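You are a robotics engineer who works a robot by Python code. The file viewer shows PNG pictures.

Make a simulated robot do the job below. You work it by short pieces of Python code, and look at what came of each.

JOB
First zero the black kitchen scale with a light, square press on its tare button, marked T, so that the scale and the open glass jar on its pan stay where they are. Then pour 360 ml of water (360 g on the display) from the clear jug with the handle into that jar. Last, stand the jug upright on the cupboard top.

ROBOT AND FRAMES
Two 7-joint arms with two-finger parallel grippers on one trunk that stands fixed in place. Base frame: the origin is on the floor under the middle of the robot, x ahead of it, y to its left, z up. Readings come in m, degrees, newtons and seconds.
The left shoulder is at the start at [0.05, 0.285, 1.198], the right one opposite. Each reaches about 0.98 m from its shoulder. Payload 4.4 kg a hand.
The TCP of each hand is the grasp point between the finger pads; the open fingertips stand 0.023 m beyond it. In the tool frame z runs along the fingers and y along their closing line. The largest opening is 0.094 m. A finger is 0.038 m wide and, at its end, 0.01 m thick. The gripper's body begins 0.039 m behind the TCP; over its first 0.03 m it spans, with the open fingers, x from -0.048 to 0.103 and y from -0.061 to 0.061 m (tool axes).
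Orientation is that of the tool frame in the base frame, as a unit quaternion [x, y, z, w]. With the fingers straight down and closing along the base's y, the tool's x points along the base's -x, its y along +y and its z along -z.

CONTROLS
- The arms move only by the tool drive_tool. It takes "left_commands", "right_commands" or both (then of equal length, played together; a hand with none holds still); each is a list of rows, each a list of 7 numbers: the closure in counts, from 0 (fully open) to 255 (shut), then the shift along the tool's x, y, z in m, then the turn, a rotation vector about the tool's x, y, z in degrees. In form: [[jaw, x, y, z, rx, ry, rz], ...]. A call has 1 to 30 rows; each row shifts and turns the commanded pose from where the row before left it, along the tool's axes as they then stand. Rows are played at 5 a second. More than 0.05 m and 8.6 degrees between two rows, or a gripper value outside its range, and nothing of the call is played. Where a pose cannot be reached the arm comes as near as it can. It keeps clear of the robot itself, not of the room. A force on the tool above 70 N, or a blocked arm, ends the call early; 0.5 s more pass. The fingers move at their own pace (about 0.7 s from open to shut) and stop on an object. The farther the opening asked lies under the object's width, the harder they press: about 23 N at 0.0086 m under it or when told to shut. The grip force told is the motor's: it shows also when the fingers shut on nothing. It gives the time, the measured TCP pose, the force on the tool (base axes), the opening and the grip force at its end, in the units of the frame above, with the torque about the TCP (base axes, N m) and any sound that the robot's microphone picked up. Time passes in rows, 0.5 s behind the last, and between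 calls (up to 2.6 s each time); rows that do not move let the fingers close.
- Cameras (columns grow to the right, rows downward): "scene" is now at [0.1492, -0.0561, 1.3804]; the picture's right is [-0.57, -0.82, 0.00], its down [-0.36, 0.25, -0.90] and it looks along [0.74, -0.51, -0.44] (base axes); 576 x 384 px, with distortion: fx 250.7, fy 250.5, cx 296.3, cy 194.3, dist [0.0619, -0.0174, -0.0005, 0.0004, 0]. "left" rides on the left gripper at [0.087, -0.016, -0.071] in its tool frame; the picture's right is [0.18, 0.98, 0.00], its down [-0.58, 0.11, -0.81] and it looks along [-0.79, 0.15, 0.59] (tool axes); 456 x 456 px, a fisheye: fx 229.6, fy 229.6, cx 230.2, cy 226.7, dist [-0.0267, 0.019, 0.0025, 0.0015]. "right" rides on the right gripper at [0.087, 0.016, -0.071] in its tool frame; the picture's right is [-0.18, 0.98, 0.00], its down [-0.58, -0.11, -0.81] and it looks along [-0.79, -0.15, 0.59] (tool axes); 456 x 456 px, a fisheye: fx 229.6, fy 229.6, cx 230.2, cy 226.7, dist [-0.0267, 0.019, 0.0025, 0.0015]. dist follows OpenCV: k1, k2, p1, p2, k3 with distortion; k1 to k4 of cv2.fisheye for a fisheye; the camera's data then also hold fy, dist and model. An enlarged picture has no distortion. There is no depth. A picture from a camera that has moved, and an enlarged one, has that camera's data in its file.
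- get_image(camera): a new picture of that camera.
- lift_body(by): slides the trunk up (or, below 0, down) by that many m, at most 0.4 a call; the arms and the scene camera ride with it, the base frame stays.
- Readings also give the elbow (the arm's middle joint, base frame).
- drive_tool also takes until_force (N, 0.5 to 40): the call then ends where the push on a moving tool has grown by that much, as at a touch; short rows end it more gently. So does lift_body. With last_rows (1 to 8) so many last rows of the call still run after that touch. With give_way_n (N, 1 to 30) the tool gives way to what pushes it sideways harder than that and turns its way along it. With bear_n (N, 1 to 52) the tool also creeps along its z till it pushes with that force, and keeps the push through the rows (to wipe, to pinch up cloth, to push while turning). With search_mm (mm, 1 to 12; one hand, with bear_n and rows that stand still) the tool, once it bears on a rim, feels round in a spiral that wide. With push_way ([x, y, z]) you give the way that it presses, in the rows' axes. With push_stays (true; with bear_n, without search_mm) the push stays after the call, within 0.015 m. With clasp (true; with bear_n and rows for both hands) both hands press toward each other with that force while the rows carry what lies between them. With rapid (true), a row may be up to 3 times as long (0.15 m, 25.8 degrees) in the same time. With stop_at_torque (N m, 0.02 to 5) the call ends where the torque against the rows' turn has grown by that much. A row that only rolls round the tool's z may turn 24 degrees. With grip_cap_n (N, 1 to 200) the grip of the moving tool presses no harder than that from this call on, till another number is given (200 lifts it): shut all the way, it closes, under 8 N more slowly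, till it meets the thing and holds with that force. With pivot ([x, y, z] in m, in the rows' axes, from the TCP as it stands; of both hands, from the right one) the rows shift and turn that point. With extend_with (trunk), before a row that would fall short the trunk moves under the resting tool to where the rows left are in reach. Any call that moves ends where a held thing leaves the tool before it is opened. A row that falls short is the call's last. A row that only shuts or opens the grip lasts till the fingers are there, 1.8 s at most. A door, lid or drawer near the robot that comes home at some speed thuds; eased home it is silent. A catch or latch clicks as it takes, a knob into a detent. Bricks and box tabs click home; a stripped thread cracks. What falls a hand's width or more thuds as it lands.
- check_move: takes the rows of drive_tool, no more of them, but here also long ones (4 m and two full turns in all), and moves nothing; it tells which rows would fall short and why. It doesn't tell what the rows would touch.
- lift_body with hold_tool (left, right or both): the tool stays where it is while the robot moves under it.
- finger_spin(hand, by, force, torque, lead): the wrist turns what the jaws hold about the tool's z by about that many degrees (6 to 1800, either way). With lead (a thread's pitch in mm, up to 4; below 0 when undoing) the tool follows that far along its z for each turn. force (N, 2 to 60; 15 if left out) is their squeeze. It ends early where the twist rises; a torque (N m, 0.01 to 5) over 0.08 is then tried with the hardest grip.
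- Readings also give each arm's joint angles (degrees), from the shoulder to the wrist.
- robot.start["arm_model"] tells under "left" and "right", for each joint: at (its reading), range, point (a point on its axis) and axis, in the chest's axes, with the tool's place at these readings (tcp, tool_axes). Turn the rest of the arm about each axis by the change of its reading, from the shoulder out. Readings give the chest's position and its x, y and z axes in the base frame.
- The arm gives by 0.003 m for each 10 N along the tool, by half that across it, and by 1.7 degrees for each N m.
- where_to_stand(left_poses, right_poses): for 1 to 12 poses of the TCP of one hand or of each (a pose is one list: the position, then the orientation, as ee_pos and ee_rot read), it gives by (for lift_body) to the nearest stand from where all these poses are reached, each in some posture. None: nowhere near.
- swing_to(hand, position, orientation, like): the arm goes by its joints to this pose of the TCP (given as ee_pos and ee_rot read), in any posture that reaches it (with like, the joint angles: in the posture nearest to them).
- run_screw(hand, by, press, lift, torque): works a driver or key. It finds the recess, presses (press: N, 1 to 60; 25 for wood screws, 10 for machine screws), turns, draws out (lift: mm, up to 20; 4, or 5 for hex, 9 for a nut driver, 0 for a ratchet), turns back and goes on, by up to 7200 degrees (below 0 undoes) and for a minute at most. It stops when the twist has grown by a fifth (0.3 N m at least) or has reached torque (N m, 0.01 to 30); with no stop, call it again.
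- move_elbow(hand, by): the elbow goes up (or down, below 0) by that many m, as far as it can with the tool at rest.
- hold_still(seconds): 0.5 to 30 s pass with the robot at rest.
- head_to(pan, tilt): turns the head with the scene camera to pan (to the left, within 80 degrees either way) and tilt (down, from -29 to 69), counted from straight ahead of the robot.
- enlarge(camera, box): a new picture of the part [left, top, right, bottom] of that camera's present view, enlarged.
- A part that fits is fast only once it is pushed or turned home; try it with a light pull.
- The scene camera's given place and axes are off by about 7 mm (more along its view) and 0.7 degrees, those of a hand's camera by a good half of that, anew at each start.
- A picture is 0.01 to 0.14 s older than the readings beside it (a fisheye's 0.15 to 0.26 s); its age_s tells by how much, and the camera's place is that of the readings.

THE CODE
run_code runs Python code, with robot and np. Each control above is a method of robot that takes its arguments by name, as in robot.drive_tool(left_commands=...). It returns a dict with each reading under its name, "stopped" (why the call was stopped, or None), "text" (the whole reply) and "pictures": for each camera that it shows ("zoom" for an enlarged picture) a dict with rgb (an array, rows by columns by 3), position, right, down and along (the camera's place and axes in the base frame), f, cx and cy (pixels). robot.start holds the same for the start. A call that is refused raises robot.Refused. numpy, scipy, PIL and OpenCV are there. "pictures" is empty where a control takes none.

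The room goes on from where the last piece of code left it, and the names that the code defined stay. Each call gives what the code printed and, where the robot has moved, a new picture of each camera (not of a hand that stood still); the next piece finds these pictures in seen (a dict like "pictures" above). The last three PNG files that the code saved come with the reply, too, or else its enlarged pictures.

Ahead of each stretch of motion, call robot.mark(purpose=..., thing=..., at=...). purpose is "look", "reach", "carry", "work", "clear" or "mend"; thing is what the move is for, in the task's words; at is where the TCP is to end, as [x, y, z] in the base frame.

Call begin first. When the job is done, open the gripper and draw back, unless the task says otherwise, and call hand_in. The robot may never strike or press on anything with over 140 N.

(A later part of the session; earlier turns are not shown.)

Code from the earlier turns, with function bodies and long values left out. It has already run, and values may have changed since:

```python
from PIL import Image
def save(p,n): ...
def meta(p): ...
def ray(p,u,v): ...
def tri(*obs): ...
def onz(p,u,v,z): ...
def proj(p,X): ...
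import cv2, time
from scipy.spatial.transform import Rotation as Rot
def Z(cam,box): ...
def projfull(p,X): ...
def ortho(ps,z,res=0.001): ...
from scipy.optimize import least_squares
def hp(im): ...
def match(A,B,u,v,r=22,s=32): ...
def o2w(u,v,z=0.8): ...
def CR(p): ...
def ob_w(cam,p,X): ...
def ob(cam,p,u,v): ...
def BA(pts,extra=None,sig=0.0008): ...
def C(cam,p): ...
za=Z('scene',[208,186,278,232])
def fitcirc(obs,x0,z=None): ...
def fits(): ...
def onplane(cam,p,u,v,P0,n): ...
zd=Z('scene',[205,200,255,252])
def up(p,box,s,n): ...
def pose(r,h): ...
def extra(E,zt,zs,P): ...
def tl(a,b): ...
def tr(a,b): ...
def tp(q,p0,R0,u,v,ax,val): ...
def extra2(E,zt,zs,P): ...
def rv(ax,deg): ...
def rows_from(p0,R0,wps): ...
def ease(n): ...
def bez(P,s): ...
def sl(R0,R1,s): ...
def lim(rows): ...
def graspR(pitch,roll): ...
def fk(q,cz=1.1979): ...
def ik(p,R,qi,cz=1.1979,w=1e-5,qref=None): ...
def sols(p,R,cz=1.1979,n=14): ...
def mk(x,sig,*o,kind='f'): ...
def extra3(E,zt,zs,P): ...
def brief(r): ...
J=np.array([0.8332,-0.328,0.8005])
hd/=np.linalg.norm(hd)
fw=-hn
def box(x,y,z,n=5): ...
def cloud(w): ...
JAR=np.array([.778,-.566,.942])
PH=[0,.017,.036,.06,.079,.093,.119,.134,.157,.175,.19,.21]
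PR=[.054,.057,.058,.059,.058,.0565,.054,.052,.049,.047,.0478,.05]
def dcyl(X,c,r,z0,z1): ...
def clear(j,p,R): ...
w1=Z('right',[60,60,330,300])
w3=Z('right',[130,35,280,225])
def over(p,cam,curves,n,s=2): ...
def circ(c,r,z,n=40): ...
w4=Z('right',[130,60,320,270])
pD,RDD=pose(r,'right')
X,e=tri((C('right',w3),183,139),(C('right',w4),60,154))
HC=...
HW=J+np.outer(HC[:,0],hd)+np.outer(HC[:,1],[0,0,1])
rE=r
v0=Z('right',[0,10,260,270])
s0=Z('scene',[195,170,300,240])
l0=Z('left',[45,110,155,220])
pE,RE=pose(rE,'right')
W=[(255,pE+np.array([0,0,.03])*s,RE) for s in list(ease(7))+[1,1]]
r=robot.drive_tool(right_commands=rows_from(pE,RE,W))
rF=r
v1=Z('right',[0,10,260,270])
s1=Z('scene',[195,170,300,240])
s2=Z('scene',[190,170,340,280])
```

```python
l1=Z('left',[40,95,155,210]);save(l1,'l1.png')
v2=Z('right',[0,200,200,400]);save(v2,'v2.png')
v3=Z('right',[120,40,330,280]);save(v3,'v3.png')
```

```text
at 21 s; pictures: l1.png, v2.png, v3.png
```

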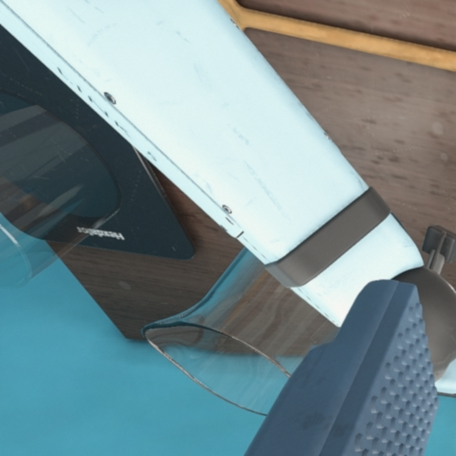

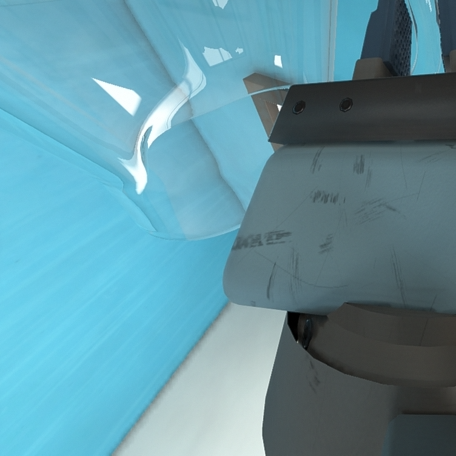

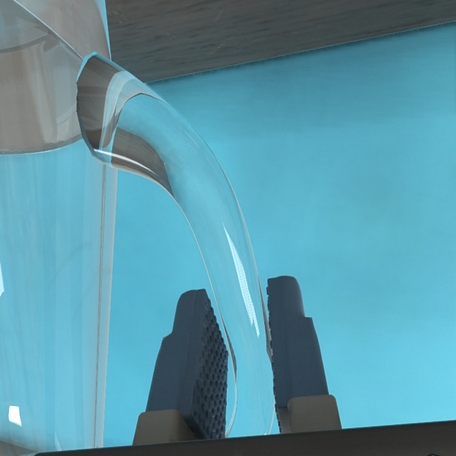

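```python
RJ0=np.stack([-hd,np.cross([0,0,1],-hd),[0,0,1]],1)
rim_px=[(198,135),(215,97),(270,69),(340,58),(390,61),(430,69),(460,75),(480,81),(490,91),(484,105),(468,116),(450,133),(425,151),(380,168),(310,178),(240,168)]
for u,v in rim_px:
    X=(onz(C('scene',za),u,v,1.0103)-J)@RJ0;print(round(np.degrees(np.arctan2(X[1],X[0]))),round(np.hypot(X[0],X[1]),4),end=' | ')
a=np.radians(np.arange(-180,180,1.0));rr=0.0488+0.0140*np.exp(-(a/np.radians(19))**2)
RIM=np.c_[rr*np.cos(a),rr*np.sin(a),np.full(len(a),0.2098)];BASE=np.c_[.0545*np.cos(a),.0545*np.sin(a),np.zeros(len(a))]
SP=np.array([.0628,0,.2098])
def pdist(uv,pt):
    A=uv;B=np.roll(uv,-1,0);d=B-A;t=np.clip(((pt-A)*d).sum(1)/(d*d).sum(1),0,1);e=pt-(A+t[:,None]*d);n=np.linalg.norm(e,axis=1);i=n.argmin()
    return n[i]*np.sign(d[i,0]*e[i,1]-d[i,1]*e[i,0])
def fitjug(obs,pj,Rj):
    obs=[(C(c,p),M,np.array(uv,float)) for c,p,M,uv in obs]
    def res(x):
        R=Rot.from_rotvec(x[3:]).as_matrix()@Rj;p=pj+x[:3];r=[]
        for q,M,uv in obs:
            U=proj(q,p+M@R.T)
            r+= list(U-uv) if M.ndim==1 else [pdist(U,t) for t in uv]
        return np.array(r)
    s=least_squares(res,np.zeros(6),x_scale=[.01]*3+[.1]*3,loss='soft_l1');print('res',s.fun.round(1))
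    return pj+s.x[:3],Rot.from_rotvec(s.x[3:]).as_matrix()@Rj
def descr(pj,Rj):
    x,y,z=Rj.T
    print('base',pj.round(4),'spout',(pj+Rj@SP).round(4),'tilt',np.degrees(np.arccos(z[2])).round(1),'side roll',np.degrees(np.arcsin(y[2])).round(1),'heading',(np.degrees(np.arctan2(y[1],y[0]))-90).round(1))
M=rv([0,0,1],-18)@rv(fw,8)
pj,Rj=fitjug([('scene',s1,RIM,[(221,146),(240,125),(270,117),(300,115),(340,119),(380,131),(240,163),(280,175),(320,178),(360,175),(400,163)]),('scene',s1,SP,(423,153)),
 ('left',l1,RIM,[(185,324),(230,336),(270,358),(290,377),(265,414),(230,402),(190,375)]),('left',l1,SP,(144,330)),
 ('scene',s2,BASE,[(228,334),(195,329),(265,326),(284,311),(175,314)])],pE+[0,0,.03]+M@(J-pE),M@RJ0)
descr(J,RJ0);descr(pj,Rj)
pF,RF=pose(rF,'right')
HJ=(HW-J)@RJ0
print(((pj+HJ@Rj.T-pF)@RF).round(3));print('rot in tool',np.degrees(Rot.from_matrix(RF.T@Rj@(RE.T@RJ0).T).as_rotvec()))
X=(pF+cloud(.02)@RF.T-pj)@Rj;print('gripper-jug',dcyl(X,np.zeros(3),np.interp(X[:,2],PH,PR),0,.21),'lowest',(pj+BASE@Rj.T)[:,2].min())
over(s2,'scene',[pj+RIM[::8]@Rj.T,pj+BASE[::8]@Rj.T,pj+HJ@Rj.T],'a.png');over(v3,'right',[pj+HJ@Rj.T],'b.png');over(v2,'right',[pj+RIM[::8]@Rj.T],'c.png')
```

```text
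179 0.0496 | 142 0.0494 | 107 0.05 | 75 0.0498 | 51 0.0494 | 30 0.0514 | 16 0.0568 | 8 0.061 | -2 0.0619 | -13 0.058 | -22 0.0523 | -38 0.0494 | -57 0.0491 | -80 0.0489 | -109 0.0495 | -142 0.0493 | res [ 0.1 -0.5  0.4  0.8  0.4  0.3  0.2  0.4  0.   0.4  0.1  0.1 -0.6  0.4 -0.8 -0.1 -1.1  0.2  1.1  0.3 -0.7 -0.4  0.8  1.3  0.2  0.6 -0.1]
base [ 0.8332 -0.328   0.8005] spout [ 0.8187 -0.3891  1.0103] tilt 0.0 side roll 0.0 heading -103.4
base [ 0.8051 -0.299   0.8189] spout [ 0.7837 -0.387   1.0183] tilt 9.3 side roll -6.2 heading -117.4
[[-0.032 -0.06  -0.03 ]
 [-0.041 -0.048 -0.031]
 [-0.042 -0.034 -0.028]
 [-0.036 -0.019 -0.022]
 [-0.024 -0.007 -0.013]
 [-0.01   0.    -0.006]
 [ 0.006  0.002  0.002]
 [ 0.025  0.001  0.01 ]
 [ 0.044 -0.001  0.017]
 [ 0.06  -0.007  0.023]
 [ 0.069 -0.019  0.024]]
rot in tool [ 7.13955843  7.46761333 14.01554621]
gripper-jug 0.0019086927958972405 lowest 0.8100745960120035
at 21 s; pictures: a.png, b.png, c.png
```

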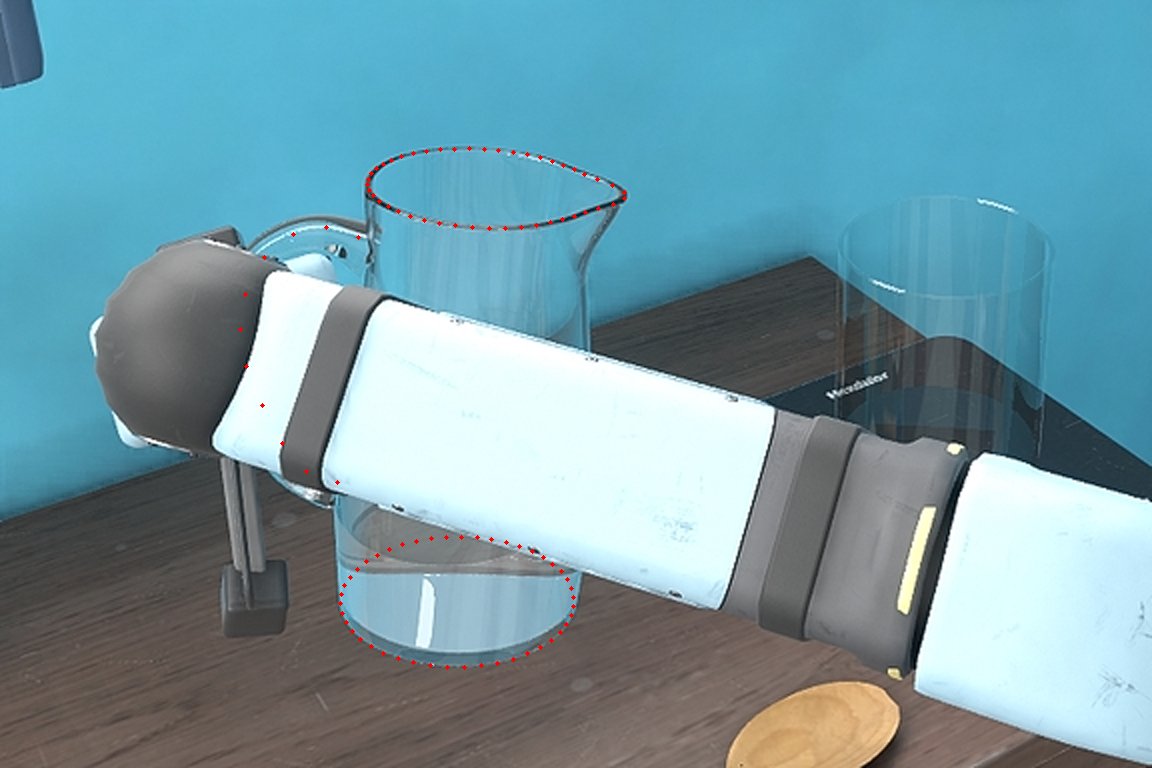

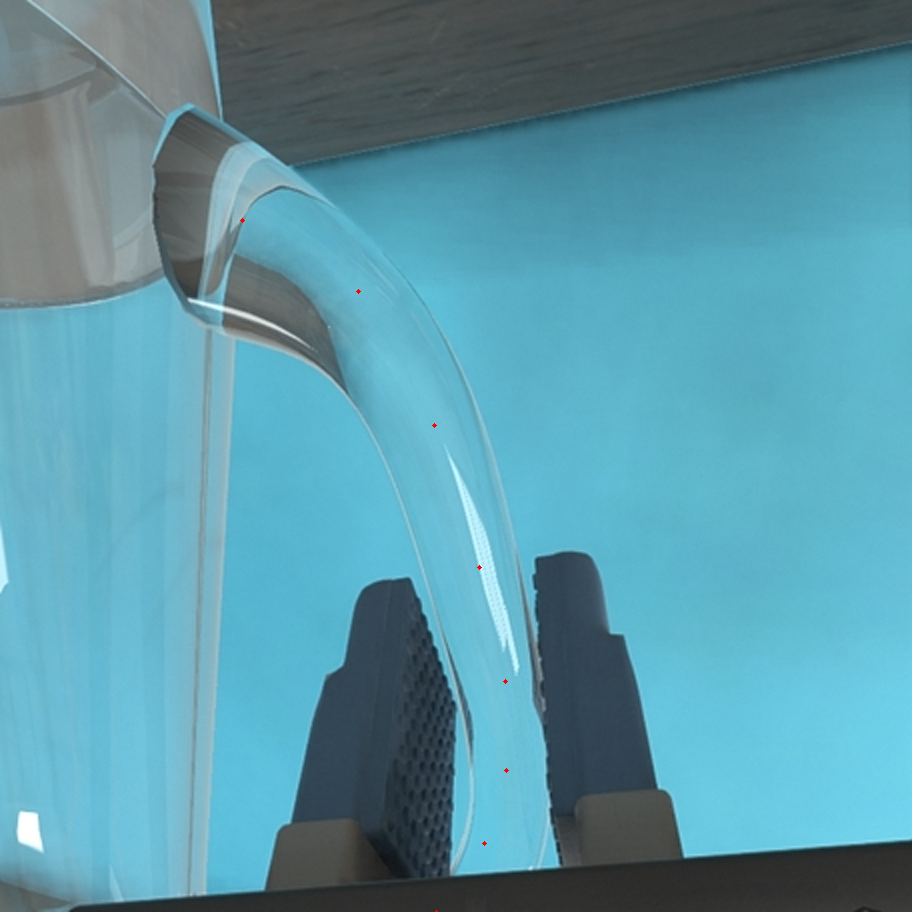

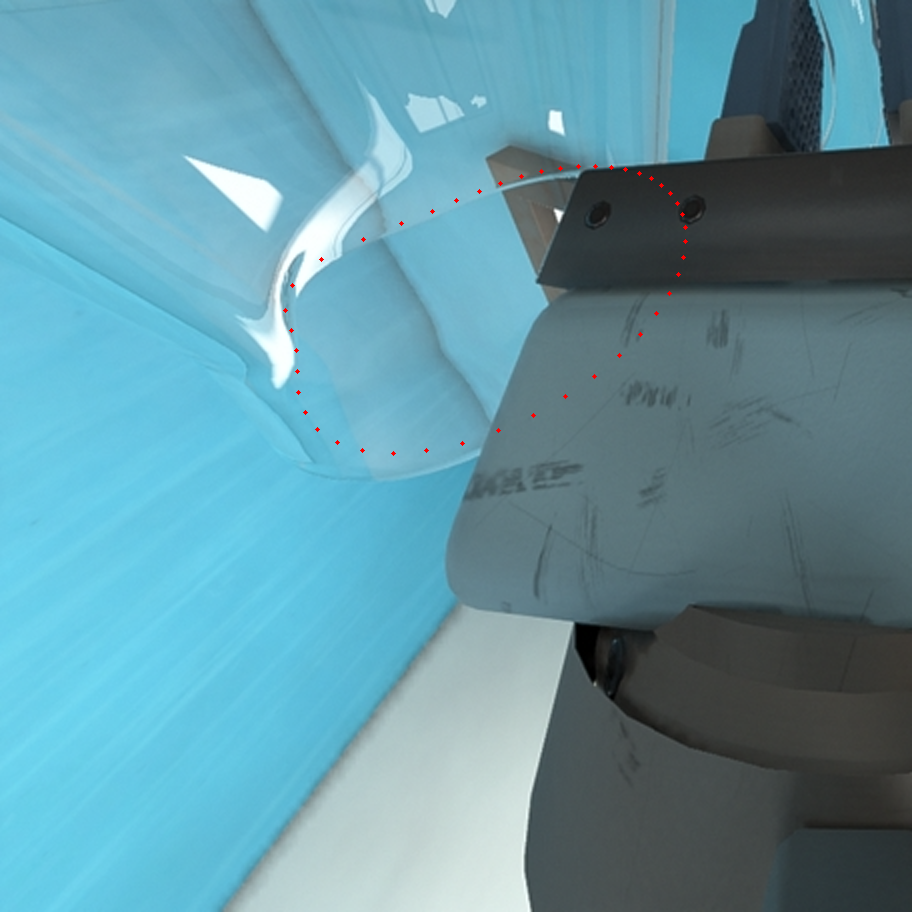

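```python
rr=0.0493+0.0130*np.exp(-(a/np.radians(19))**2);RIM=np.c_[rr*np.cos(a),rr*np.sin(a),np.full(len(a),0.2098)];SP=np.array([.0623,0,.2098])
pj,Rj=fitjug([('scene',s1,RIM,[(221,146),(240,125),(270,117),(300,115),(340,119),(380,131),(240,163),(280,175),(320,178),(360,175),(400,163)]),('scene',s1,SP,(423,153)),
 ('left',l1,RIM,[(185,324),(230,336),(270,358),(290,377),(265,414),(230,402),(190,375)]),('left',l1,SP,(144,330)),
 ('right',v2,RIM,[(280,88),(250,95),(200,116),(190,238),(235,228),(160,235)]),
 ('scene',s2,BASE,[(228,334),(195,329),(265,326),(284,311),(175,314)])],pj,Rj);descr(pj,Rj)
# water model
g=np.stack(np.meshgrid(np.arange(-.06,.065,.0015),np.arange(-.06,.06,.0015),np.arange(.0057,.21,.0015)),-1).reshape(-1,3)
def rin(h,ang): return np.interp(h,PH,PR)-.003+.014*np.exp(-(ang/np.radians(19))**2)*np.clip((h-.17)/.04,0,1)**1.3
g=g[np.hypot(g[:,0],g[:,1])<rin(g[:,2],np.arctan2(g[:,1],g[:,0]))];dv=1.5**3/1000
print('V0',(g[:,2]<.0612).sum()*dv)
hh=np.linspace(0,.21,100)
def Vh(th):
    u=np.array([-np.sin(np.radians(th)),0,np.cos(np.radians(th))]);lv=(rin(hh,0)*u[0]+hh*u[2])
    return (g@u<lv.max()).sum()*dv,(g@u<lv[-1]).sum()*dv,(g@u<.047*u[0]+.21*u[2]).sum()*dv
for th in range(50,92,3): print(th,np.round(Vh(th)))
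def jugR(head,tilt,roll=0): return rv([0,0,1],head)@rv([1,0,0],roll)@rv([0,1,0],tilt)
GR=RF.T@Rj;Gp=RF.T@(pj-pF)
def tool(spw,R): Rt=R@GR.T;return spw-R@SP-Rt@Gp,Rt
def segd(A,B,X):
    d=B-A;t=np.clip((X-A)@d/(d@d),0,1);return np.linalg.norm(X-A-t[:,None]*d,axis=1).min()
cs=C('scene',s1)['position'];cl=C('left',l1)['position'];DISP=np.array([.672,-.565,.819])
for head in[-75,-90,-105,-120]:
    q=np.array(rF['right_joint angles'])
    for th in[30,60,78]:
        d=rv([0,0,1],head)[:,0];spw=JAR-.02*d+[0,0,.03];p,R=tool(spw,jugR(head,th));q,e=ik(p,R,q);K=fk(q)[2]
        fa=np.linspace(K[3],K[5],30);cc=p+cloud(.02)@R.T
        print(head,th,q.round(0),round(e,4),K[5].round(2),'vis',[[round(min(segd(c,t,fa)-.05,segd(c,t,cc)),3) for t in(DISP,spw)] for c in(cs,cl)])
```

```text
res [-0.6 -1.4 -0.4  0.1 -0.4 -0.7  0.1  0.4 -0.   0.1  0.1 -0.  -1.2 -1.7 -1.8 -0.6 -1.5  0.2  0.9 -0.3 -2.1 -1.2  1.3  1.1  1.   0.5  1.7 -2.4 -0.1  0.6 -0.6  0.  -0.8]
base [ 0.8022 -0.2978  0.8207] spout [ 0.7815 -0.3858  1.02  ] tilt 9.4 side roll -6.1 heading -117.0
V0 534.83625
50 [1166. 1166. 1296.]
53 [1095. 1095. 1243.]
56 [1011. 1011. 1180.]
59 [ 912.  912. 1105.]
62 [ 799.  796. 1013.]
65 [689. 671. 903.]
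68 [585. 548. 782.]
71 [490. 429. 659.]
74 [405. 319. 537.]
77 [324. 220. 422.]
80 [250. 133. 312.]
83 [182.  62. 213.]
86 [122.  14. 125.]
89 [71.  0. 53.]
-75 30 [ 37.  50. -36.  92.  74. -30.  -3.] 0.0 [ 0.6  -0.45  1.03] vis [[np.float64(0.023), np.float64(-0.003)], [np.float64(0.01), np.float64(0.015)]]
-75 60 [ 38.  47. -24.  89.  98. -36.   2.] 0.0 [ 0.61 -0.5   1.09] vis [[np.float64(0.083), np.float64(0.001)], [np.float64(0.014), np.float64(0.001)]]
-75 78 [ 39.  46. -18.  85. 109. -39.   7.] 0.0 [ 0.63 -0.54  1.12] vis [[np.float64(0.113), np.float64(0.003)], [np.float64(0.066), np.float64(0.019)]]
-90 30 [ 55.  50. -60.  87.  36. -24.  48.] 0.0 [ 0.64 -0.41  1.03] vis [[np.float64(0.021), np.float64(-0.012)], [np.float64(-0.002), np.float64(0.013)]]
-90 60 [ 60.  56. -61.  87.  63. -12.  52.] 0.0 [ 0.64 -0.46  1.09] vis [[np.float64(0.088), np.float64(-0.012)], [np.float64(0.05), np.float64(0.003)]]
-90 78 [ 51.  54. -43.  85.  94. -14.  31.] 0.0 [ 0.64 -0.5   1.12] vis [[np.float64(0.112), np.float64(0.019)], [np.float64(0.071), np.float64(0.004)]]
-105 30 [ 52.  40. -50.  78.  17. -35.  58.] 0.0 [ 0.68 -0.38  1.03] vis [[np.float64(-0.001), np.float64(-0.001)], [np.float64(-0.014), np.float64(0.0)]]
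-105 60 [ 50.  42. -39.  82.  29. -27.  70.] 0.0 [ 0.67 -0.42  1.09] vis [[np.float64(0.047), np.float64(-0.032)], [np.float64(0.05), np.float64(-0.012)]]
-105 78 [ 47.  44. -32.  83.  37. -21.  76.] 0.0 [ 0.66 -0.46  1.12] vis [[np.float64(0.076), np.float64(0.008)], [np.float64(0.087), np.float64(0.012)]]
-120 30 [ 55.  31. -47.  66.   3. -43.  68.] 0.0 [ 0.74 -0.36  1.03] vis [[np.float64(-0.015), np.float64(0.007)], [np.float64(-0.021), np.float64(0.003)]]
-120 60 [ 51.  33. -33.  74.   6. -35.  82.] 0.0 [ 0.71 -0.4   1.09] vis [[np.float64(0.016), np.float64(-0.046)], [np.float64(0.027), np.float64(-0.037)]]
-120 78 [ 47.  33. -23.  78.   8. -30.  90.] 0.0 [ 0.69 -0.44  1.12] vis [[np.float64(0.034), np.float64(-0.02)], [np.float64(0.056), np.float64(0.004)]]
at 21 s; pictures: none, as the robot has not moved
```

```python
BODY=np.vstack([circ([0,0],np.interp(h,PH,PR),h,36) for h in np.linspace(0,.21,43)]+[np.c_[rin(hh,0)+.003,0*hh,hh]])
def jclear(spw,R):
    X=spw+(BODY-SP)@R.T;return round(dcyl(X,JAR,.056,.8,.943),3),round(X[:,2].min()-.8005,3)
HEAD=-100;dH=rv([0,0,1],HEAD)[:,0]
sp0=pj+Rj@SP;sp1=JAR-.035*dH+[0,0,.06];R1=jugR(HEAD,50)
path=[(bez([sp0,sp0+[0,-.03,.03],sp1],s),sl(Rj,R1,s)) for s in list(ease(22))+[1,1]]
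print([jclear(*x) for x in path][::2])
rows=rows_from(pF,RF,[(255,*tool(*x)) for x in path]);print(lim(rows))
c=robot.check_move(right_commands=rows)['text'];print(c);assert 'every row' in c and min(jclear(*x)[0] for x in path)>.03
robot.mark(purpose='carry',thing='clear jug',at=[float(a) for a in tool(*path[-1])[0]])
r=robot.drive_tool(right_commands=rows);brief(r);rG=r
s3=Z('scene',[225,130,375,265]);save(s3,'s3.png')
v4=Z('right',[0,200,200,400]);save(v4,'v4.png')
v5=Z('right',[120,40,330,280]);save(v5,'v5.png')
```

```text
[(np.float64(0.141), np.float64(0.012)), (np.float64(0.141), np.float64(0.016)), (np.float64(0.14), np.float64(0.023)), (np.float64(0.135), np.float64(0.032)), (np.float64(0.125), np.float64(0.041)), (np.float64(0.112), np.float64(0.05)), (np.float64(0.097), np.float64(0.058)), (np.float64(0.081), np.float64(0.065)), (np.float64(0.068), np.float64(0.069)), (np.float64(0.054), np.float64(0.072)), (np.float64(0.046), np.float64(0.073)), (np.float64(0.044), np.float64(0.073))]
(np.float64(0.0133), np.float64(3.09))
every row is in reach
t 25.9 stopped None pos [0.8197, -0.3638, 1.0716] rot [0.135, 0.774, 0.239, 0.571] F [0.2, 0.3, -12.4] M [0.46, -0.06, 0.02] w 0.0175 23.2 q [51.7, 42.2, -41.6, 85.1, 33.7, -32.2, 58.4] chest 1.1987
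  > right joints allow a turn about the tool's z of: [190.0, -350.0]
at 26 s; pictures: scene, right, s3.png, v4.png, v5.png
```

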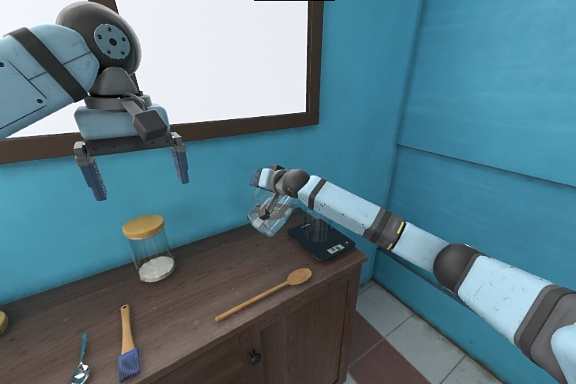

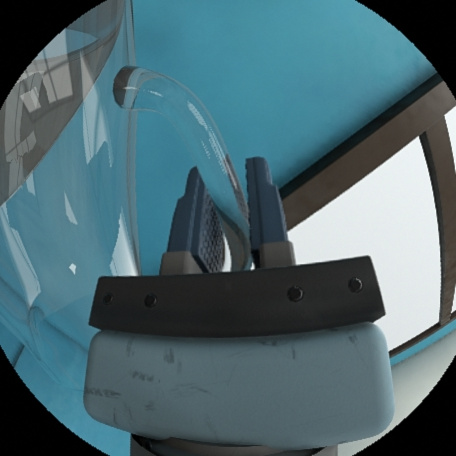

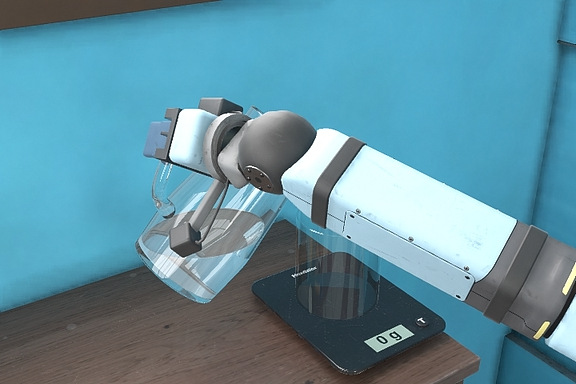

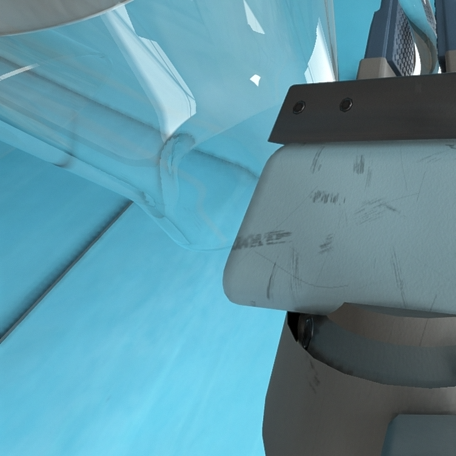

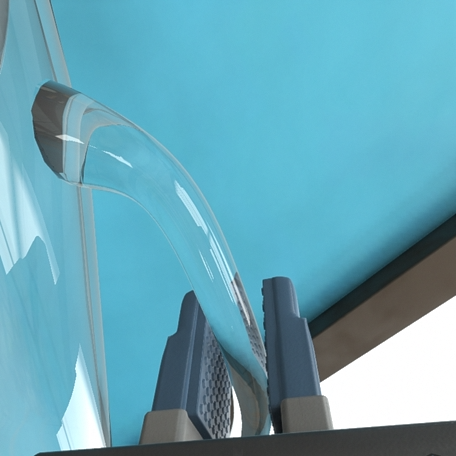

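```python
def save2(p,n,s=2):
    Image.fromarray(cv2.resize(np.asarray(p['rgb']).astype(np.uint8),None,fx=s,fy=s,interpolation=cv2.INTER_CUBIC)).save(n)
s4=Z('scene',[235,160,335,242]);save2(s4,'s4.png')
l2=Z('left',[0,130,120,260]);save2(l2,'l2.png')
v6=Z('right',[10,270,130,390]);save2(v6,'v6.png')
```

```text
at 26 s; pictures: s4.png, l2.png, v6.png
```

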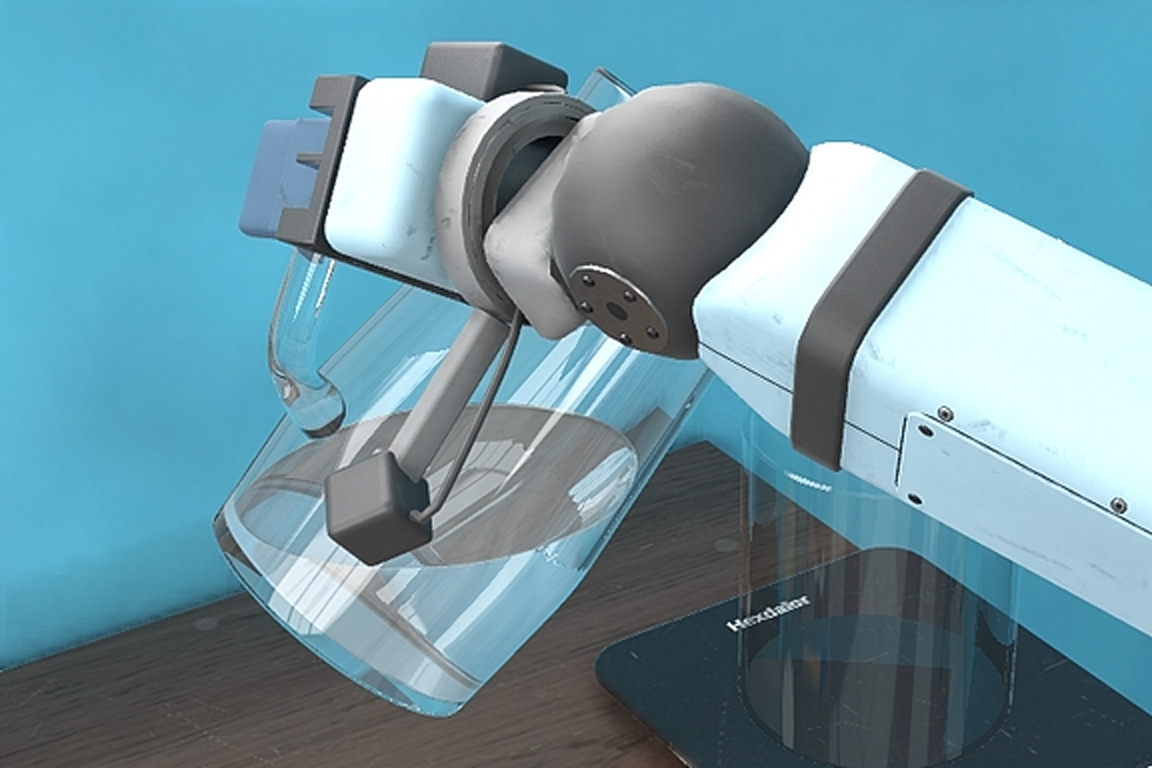

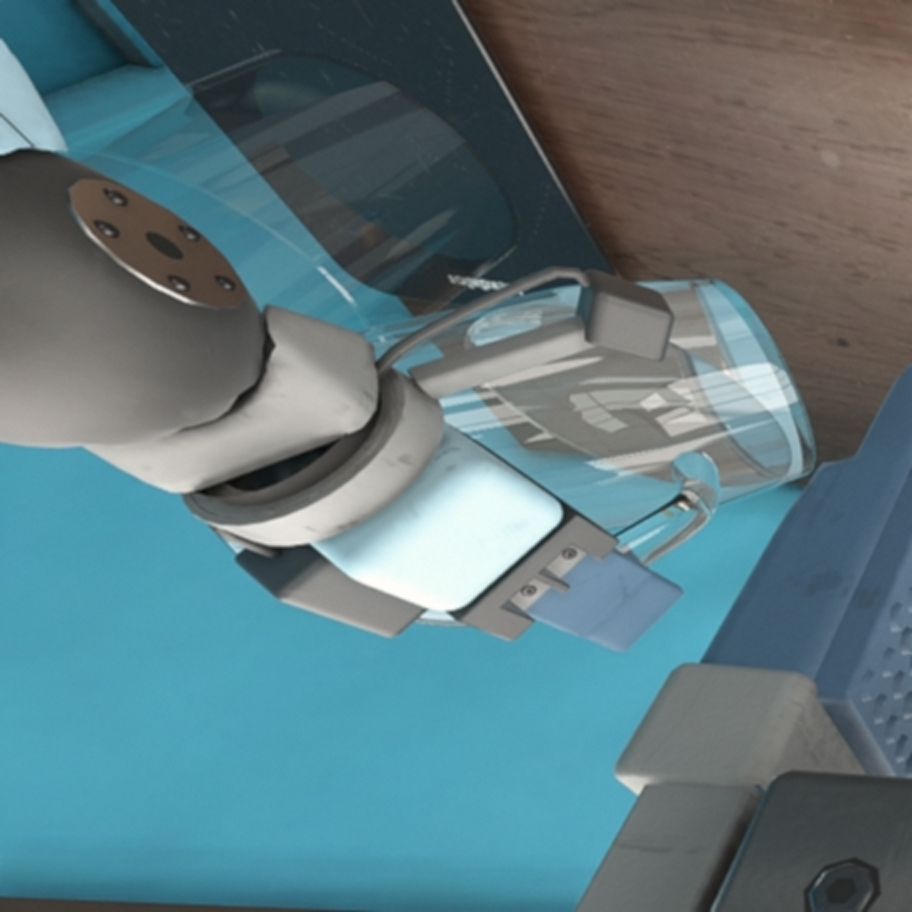

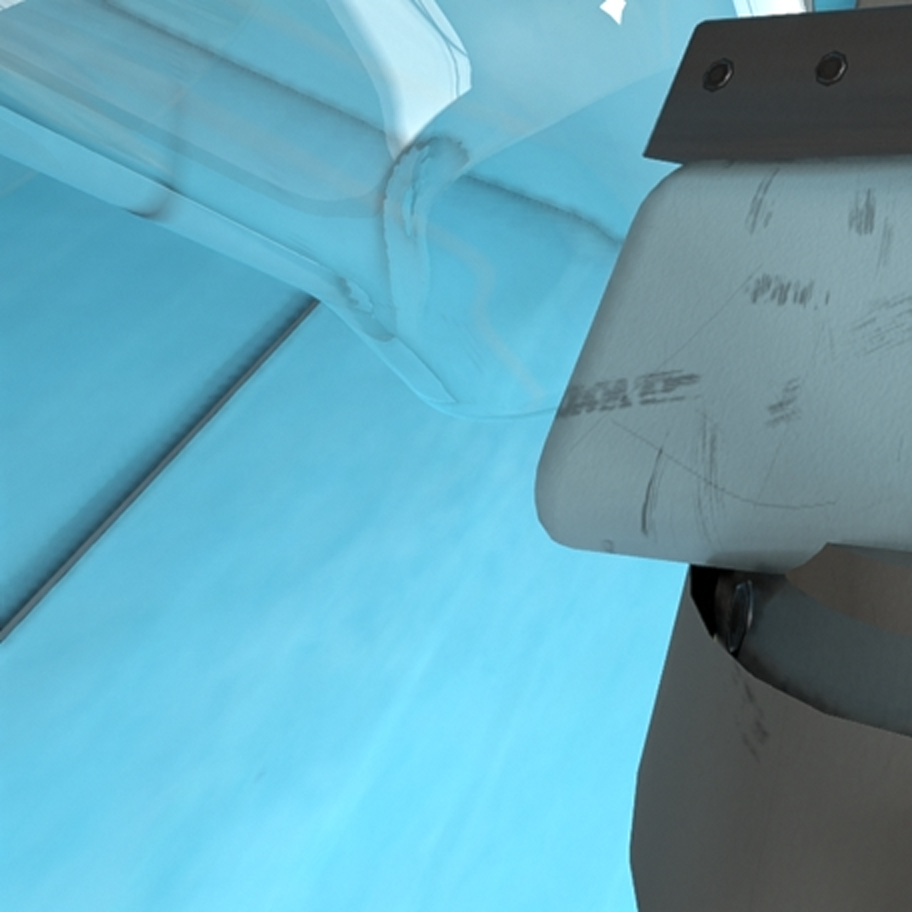

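```python
from scipy.interpolate import CubicSpline
from scipy.spatial import cKDTree
def hline(Hc): t=np.arange(len(Hc));return CubicSpline(t,Hc)(np.linspace(-.3,len(Hc)-.5,500))
def rays_j(cam,p,uv,pj,Rj):
    q=C(cam,p);D=np.array([ray(q,u,v)[1] for u,v in uv]);return (q['position']-pj)@Rj,D@Rj
def sd_handle(o,D,tree,ab):
    t=((np.array([-.085,0,.11])-o)@D.T)[:,None]+np.linspace(-.08,.08,321);X=o+t[...,None]*D[:,None]
    d=tree.query(np.stack([-X[...,0],X[...,2]],-1))[0]
    return (np.hypot(d,X[...,1]*ab[0]/ab[1])-ab[0]).min(1)
def sd_body(o,D):
    t=((np.array([0,0,.1])-o)@D.T)[:,None]+np.linspace(-.12,.12,1201);X=o+t[...,None]*D[:,None];h=X[...,2]
    R=np.interp(h,PH,PR)+.013*np.exp(-(np.arctan2(X[...,1],X[...,0])/np.radians(19))**2)*np.clip((h-.17)/.04,0,1)**1.3
    return np.maximum(np.hypot(X[...,0],X[...,1])-R,np.maximum(-h,h-.211)).min(1)
h2=lambda L:[(u/2,v/2) for u,v in L]
HO=[('right',w4,h2([(150,133),(230,175),(330,243),(390,315),(440,400),(485,520),(530,640),(560,740),(572,840),(160,321),(230,333),(285,378),(335,465),(385,580),(440,700),(470,800)])),
    ('right',w1,[(232,60),(260,78),(283,105),(303,148),(318,190),(324,235),(319,270),(300,297),(275,311),(255,110),(272,140),(290,180),(300,220),(299,255),(288,280),(272,292)]),
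    ('scene',zd,[(305,57),(270,57),(240,66),(210,88),(187,118),(175,150),(174,185),(184,225),(203,262),(228,297),(255,322),(290,338),(270,100),(245,108),(222,130),(210,160),(212,195),(226,230),(248,262),(275,287)])]
tg=np.gradient(HC,axis=0);nr=np.c_[-tg[:,1],tg[:,0]];nr/=np.linalg.norm(nr,axis=1)[:,None]
RY=[(rays_j(c,p,uv,J,RJ0),.3 if c=='scene' else 1) for c,p,uv in HO]
def res(x):
    tr_=cKDTree(hline(HC+nr*x[:11,None]));return np.r_[np.concatenate([w*sd_handle(*od,tr_,x[11:]) for od,w in RY]),.2*x[:11]]
s=least_squares(res,np.r_[np.full(11,1e-4),.007,.011],diff_step=None,x_scale=.001);print(s.x.round(4),np.std(s.fun))
HC2=HC+nr*s.x[:11,None];HAB=s.x[11:];HT=cKDTree(hline(HC2));HJ=np.c_[-HC2[:,0],0*HC2[:,0],HC2[:,1]]
def fitsil(obs,pj,Rj):
    def res(x):
        R=Rot.from_rotvec((x[3:]-1)*.1).as_matrix()@Rj;p=pj+(x[:3]-1)*.01;r=[]
        for c,pic,kind,uv in obs:
            if kind=='rim':
                q=C(c,pic);Xw=p+RIM@R.T;U=proj(q,Xw);r+=[pdist(U,np.array(t))*((Xw.mean(0)-q['position'])@q['along'])/q['f'] for t in uv];continue
            o,D=rays_j(c,pic,uv,p,R);r+=list(sd_body(o,D) if kind=='body' else sd_handle(o,D,HT,HAB))
        return np.array(r)*1000
    s=least_squares(res,np.ones(6),diff_step=1e-2,loss='soft_l1');x=s.x;print('res mm',s.fun.round(1))
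    return pj+(x[:3]-1)*.01,Rot.from_rotvec((x[3:]-1)*.1).as_matrix()@Rj
pG,RG_=pose(rG,'right');M=rv(np.cross([0,0,1],dH),-8)
pj2,Rj2=fitsil([('scene',s4,'body',h2([(400,288),(340,352),(270,437),(225,503),(214,530),(245,590),(310,652),(380,698),(440,716),(490,680),(560,605),(640,490),(705,388),(598,68),(582,92),(625,86)])),
 ('left',l2,'body',h2([(400,322),(650,283),(715,280),(765,330),(800,400),(815,465),(760,492),(440,625)])),
 ('right',v6,'body',h2([(20,163),(150,220),(300,290),(370,355),(440,410),(500,420),(545,412)])),
 ('right',v6,'rim',h2([(660,73),(600,98),(520,143)])),
 ('right',v5,'body',[(55,20),(68,70),(92,210),(100,310),(109,420)]),
 ('right',v5,'handle',[(90,97),(135,122),(175,160),(210,215),(240,275),(90,187),(125,198),(150,228),(175,268)]),
 ('scene',s4,'handle',h2([(293,255),(275,305),(267,350),(278,393),(333,270),(318,320),(317,360)])),
 ('left',l2,'handle',h2([(660,555),(700,530),(718,495),(630,532),(670,505)]))],pG+M@RG_@Gp,M@RG_@GR)
descr(pG+RG_@Gp,RG_@GR);descr(pj2,Rj2)
print(((pj2+HJ@Rj2.T-pG)@RG_).round(3))
cv=[pj2+RIM[::8]@Rj2.T,pj2+BASE[::8]@Rj2.T,pj2+HJ@Rj2.T]
over(s4,'scene',cv,'a.png');over(v6,'right',cv[:1],'c.png')
```

```text
[-0.0018  0.0015 -0.0012  0.0015  0.0009  0.0004 -0.0004 -0.0003 -0.0003 -0.0007 -0.0012  0.0068  0.0227] 0.0005998816255054125
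res mm [ 1.   0.1  0.5  0.9  0.7  0.6  0.2  0.1  0.3  0.3  0.2 -1.3 -2.   1.9  2.  -2.4 -1.9 -0.6  1.4 -1.7 -1.3  1.   1.2 32.2  2.9  2.6  2.4  2.4  0.3 -0.2 -0.6  0.7 -0.1
 -0.7 -2.  -1.6 -1.9 -2.3 -1.7  0.2 -0.2  0.1  0.1  0.9  3.   3.2  3.4  3.2 -1.8 -0.4  1.3  1.4 -1.4 -1.4  0.  -4.4 -3.1 -1.2 -1.7 -1.7]
base [ 0.8195 -0.3337  0.9171] spout [ 0.7842 -0.531   1.0049] tilt 49.8 side roll -0.2 heading -100.2
base [ 0.825  -0.3564  0.9085] spout [ 0.7762 -0.5377  1.0209] tilt 42.6 side roll -0.8 heading -105.5
[[-0.035 -0.059 -0.031]
 [-0.045 -0.047 -0.032]
 [-0.043 -0.033 -0.026]
 [-0.038 -0.019 -0.019]
 [-0.024 -0.009 -0.009]
 [-0.01  -0.004 -0.   ]
 [ 0.007 -0.005  0.008]
 [ 0.025 -0.009  0.015]
 [ 0.044 -0.014  0.023]
 [ 0.059 -0.022  0.027]
 [ 0.067 -0.035  0.027]]
at 26 s; pictures: a.png, c.png
```

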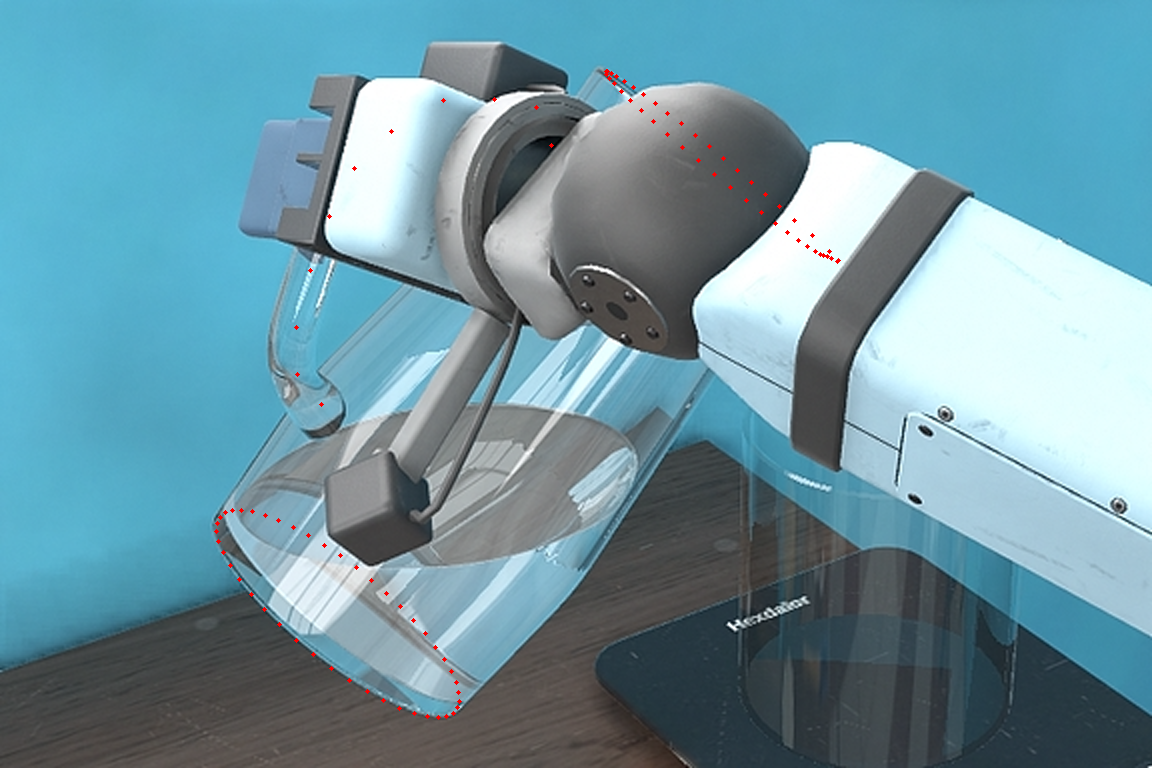

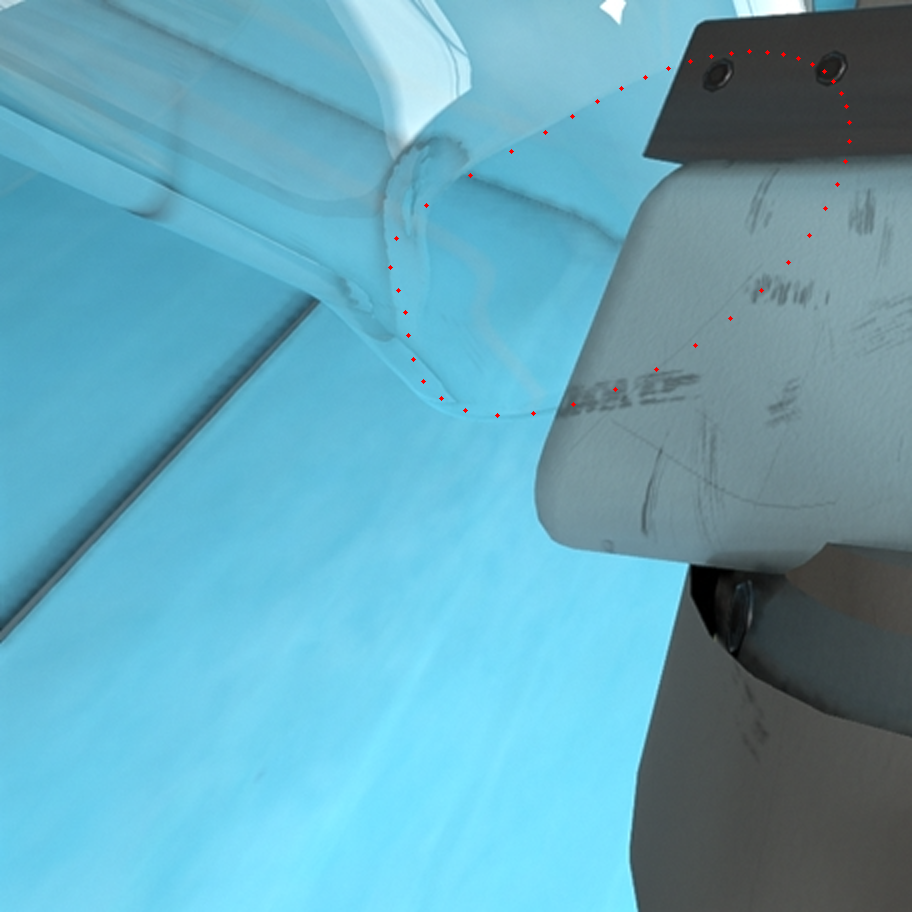

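```python
GR1,Gp1=GR,Gp
GR=RG_.T@Rj2;Gp=RG_.T@(pj2-pG)+[0,.003,-.002]
def jug_now(r): p,R=pose(r,'right');return p+R@Gp,R@GR
pj,Rj=jug_now(rG);sp0=pj+Rj@SP;sp1=JAR-.016*dH+[0,0,.036];R1=jugR(HEAD,63)
path=[(bez([sp0,sp1],s),sl(Rj,R1,s)) for s in list(ease(16))+[1,1]]
print(np.array([jclear(*x) for x in path]).T)
rows=rows_from(pG,RG_,[(255,*tool(*x)) for x in path]);print(lim(rows))
c=robot.check_move(right_commands=rows_from(pG,RG_,[(255,*tool(*x)) for x in path+[(sp1,jugR(HEAD,t)) for t in(70,77,84,91)]]))['text'];print(c);assert 'every row' in c and min(jclear(*x)[0] for x in path)>.02
robot.mark(purpose='work',thing='pour water from the clear jug into the jar',at=[float(a) for a in tool(*path[-1])[0]])
r=robot.drive_tool(right_commands=rows);brief(r);rH=r
pj,Rj=jug_now(r);descr(pj,Rj)
cv=[pj+RIM[::8]@Rj.T,pj+BASE[::8]@Rj.T,pj+HJ@Rj.T,circ(JAR,.055,.942)]
s5=Z('scene',[235,145,360,262]);over(s5,'scene',cv,'a.png')
v7=Z('right',[10,270,130,390]);over(v7,'right',cv[:1],'b.png')
v8=Z('right',[120,40,330,280]);save(v8,'c.png')
```

```text
[[0.044 0.044 0.043 0.043 0.042 0.04  0.039 0.037 0.036 0.034 0.032 0.03  0.029 0.027 0.027 0.026 0.026 0.026]
 [0.074 0.074 0.074 0.075 0.076 0.077 0.078 0.08  0.081 0.083 0.085 0.086 0.088 0.089 0.089 0.09  0.09  0.09 ]]
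(np.float64(0.0042), np.float64(1.97))
every row is in reach
t 30.2 stopped None pos [0.8026, -0.4008, 1.0861] rot [0.183, 0.701, 0.4, 0.561] F [0.4, -0.1, -13.8] M [0.05, 0.01, 0.02] w 0.0175 23.3 q [49.8, 48.7, -42.4, 84.6, 57.1, -14.2, 55.8] chest 1.1987
  > right joints allow a turn about the tool's z of: [200.0, -360.0]
base [ 0.8161 -0.3368  0.9386] spout [ 0.7794 -0.5488  0.9788] tilt 62.9 side roll -0.1 heading -99.9
at 31 s; pictures: scene, right, a.png, b.png, c.png
```

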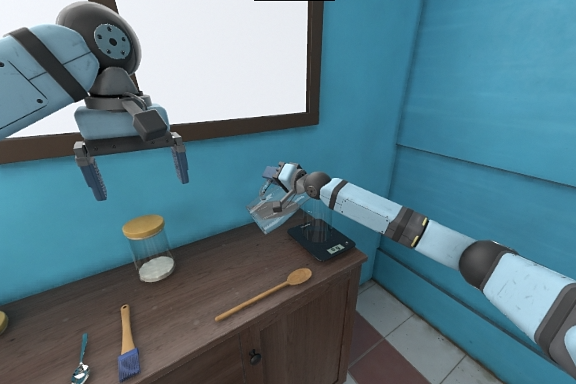

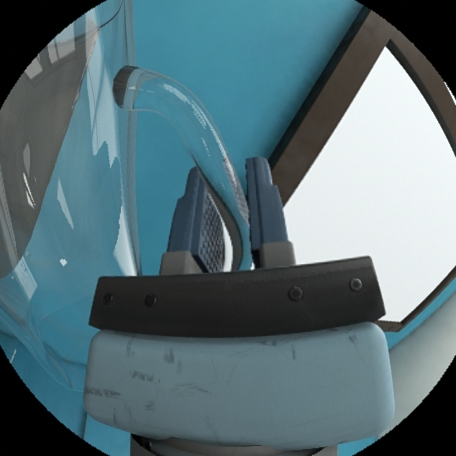

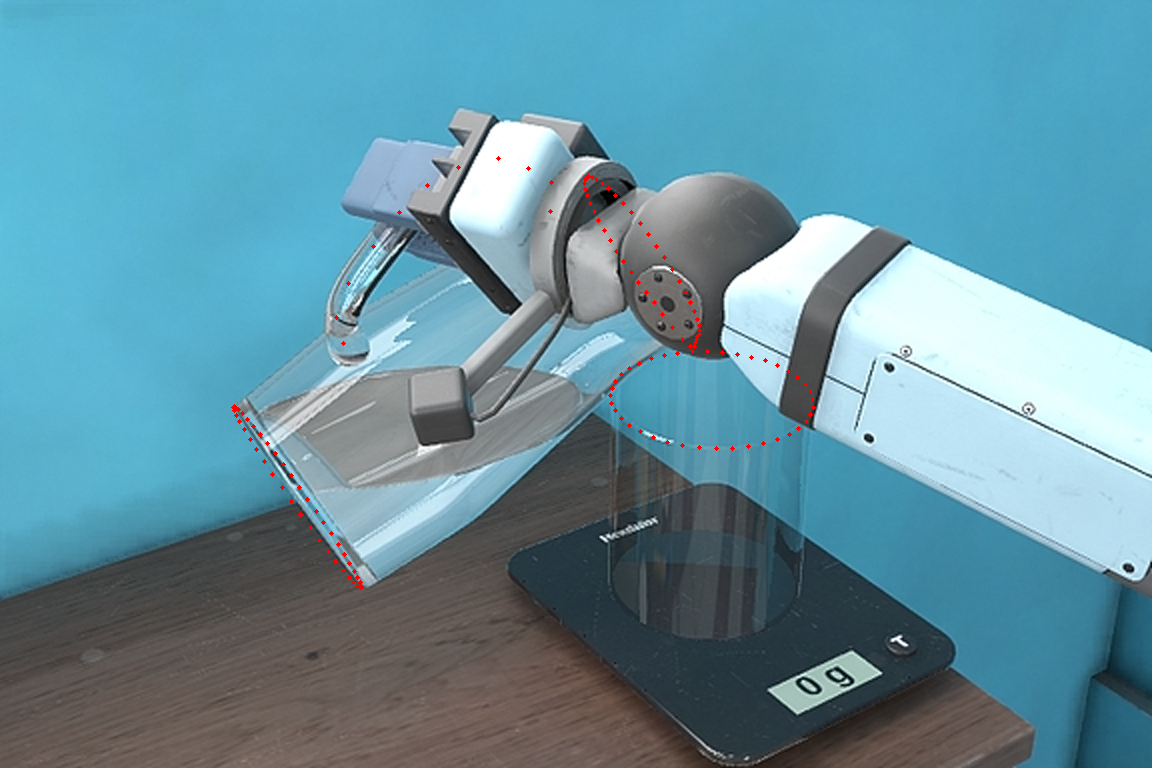

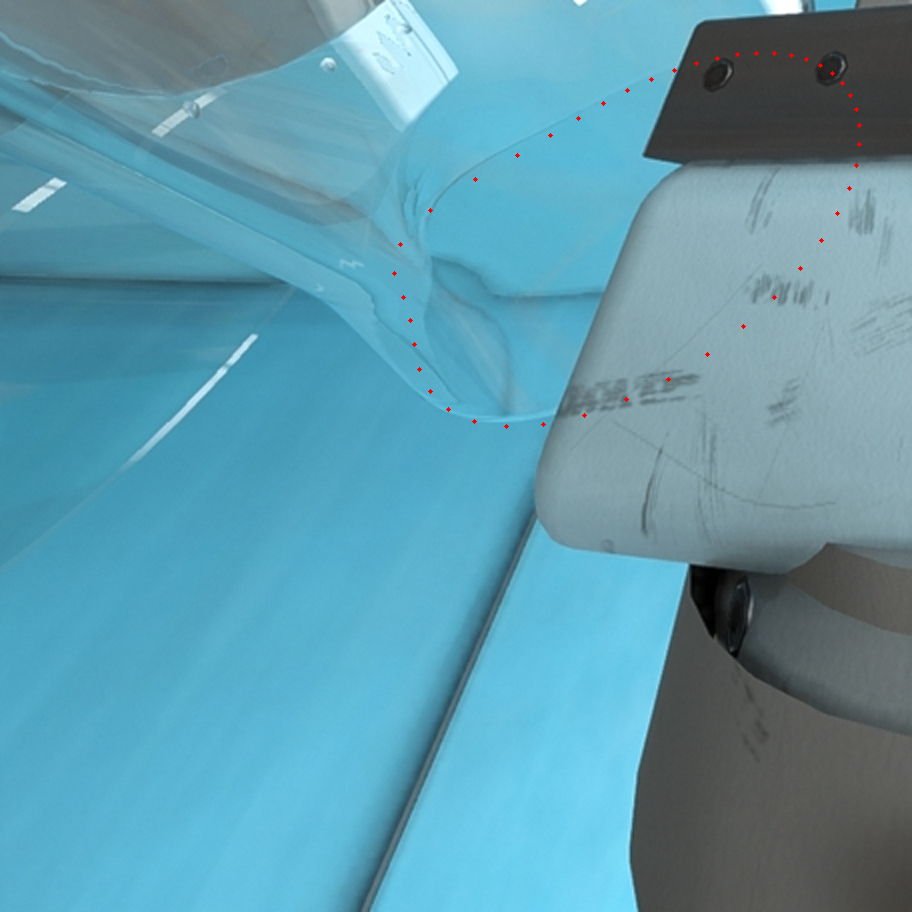

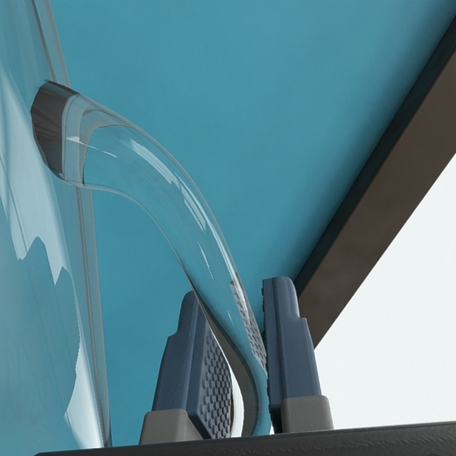

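```python
PIV=[float(a) for a in Gp+GR@SP];AXT=GR[:,1]
def tilt_now(r): return float(np.degrees(np.arccos(jug_now(r)[1][2,2])))
def tip(degs,dz=0):
    global r
    R=pose(r,'right')[1];rows=[];tot=sum(abs(d) for d in degs) or 1
    for d in degs:
        rows.append([255]+[float(a) for a in R.T@[0,0,dz*abs(d)/tot]]+[float(a) for a in AXT*d]);R=R@rv(AXT,d)
    r=robot.drive_tool(right_commands=rows,pivot=PIV);brief(r);descr(*jug_now(r));print('tilt %.2f'%tilt_now(r))
def look():
    save(Z('scene',[255,160,365,262]),'a.png');save(Z('right',[0,220,150,400]),'b.png')
tip([.4,.8,1,1,1,1,.8,.8,.7,.6,.5,.5,.5,.4],dz=-.007);look()
```

```text
t 33.8 stopped None pos [0.7994, -0.4224, 1.1032] rot [0.225, 0.655, 0.463, 0.553] F [-0.3, -0.4, -13.1] M [-0.19, 0.1, 0.0] w 0.0174 23.3 q [50.8, 51.2, -43.8, 83.9, 67.2, -7.6, 56.6] chest 1.1987
  > right joints allow a turn about the tool's z of: [250.0, -360.0]
base [ 0.817  -0.3337  0.9696] spout [ 0.78   -0.5494  0.9711] tilt 73.1 side roll -0.1 heading -99.7
tilt 73.06
at 34 s; pictures: scene, right, a.png, b.png
```

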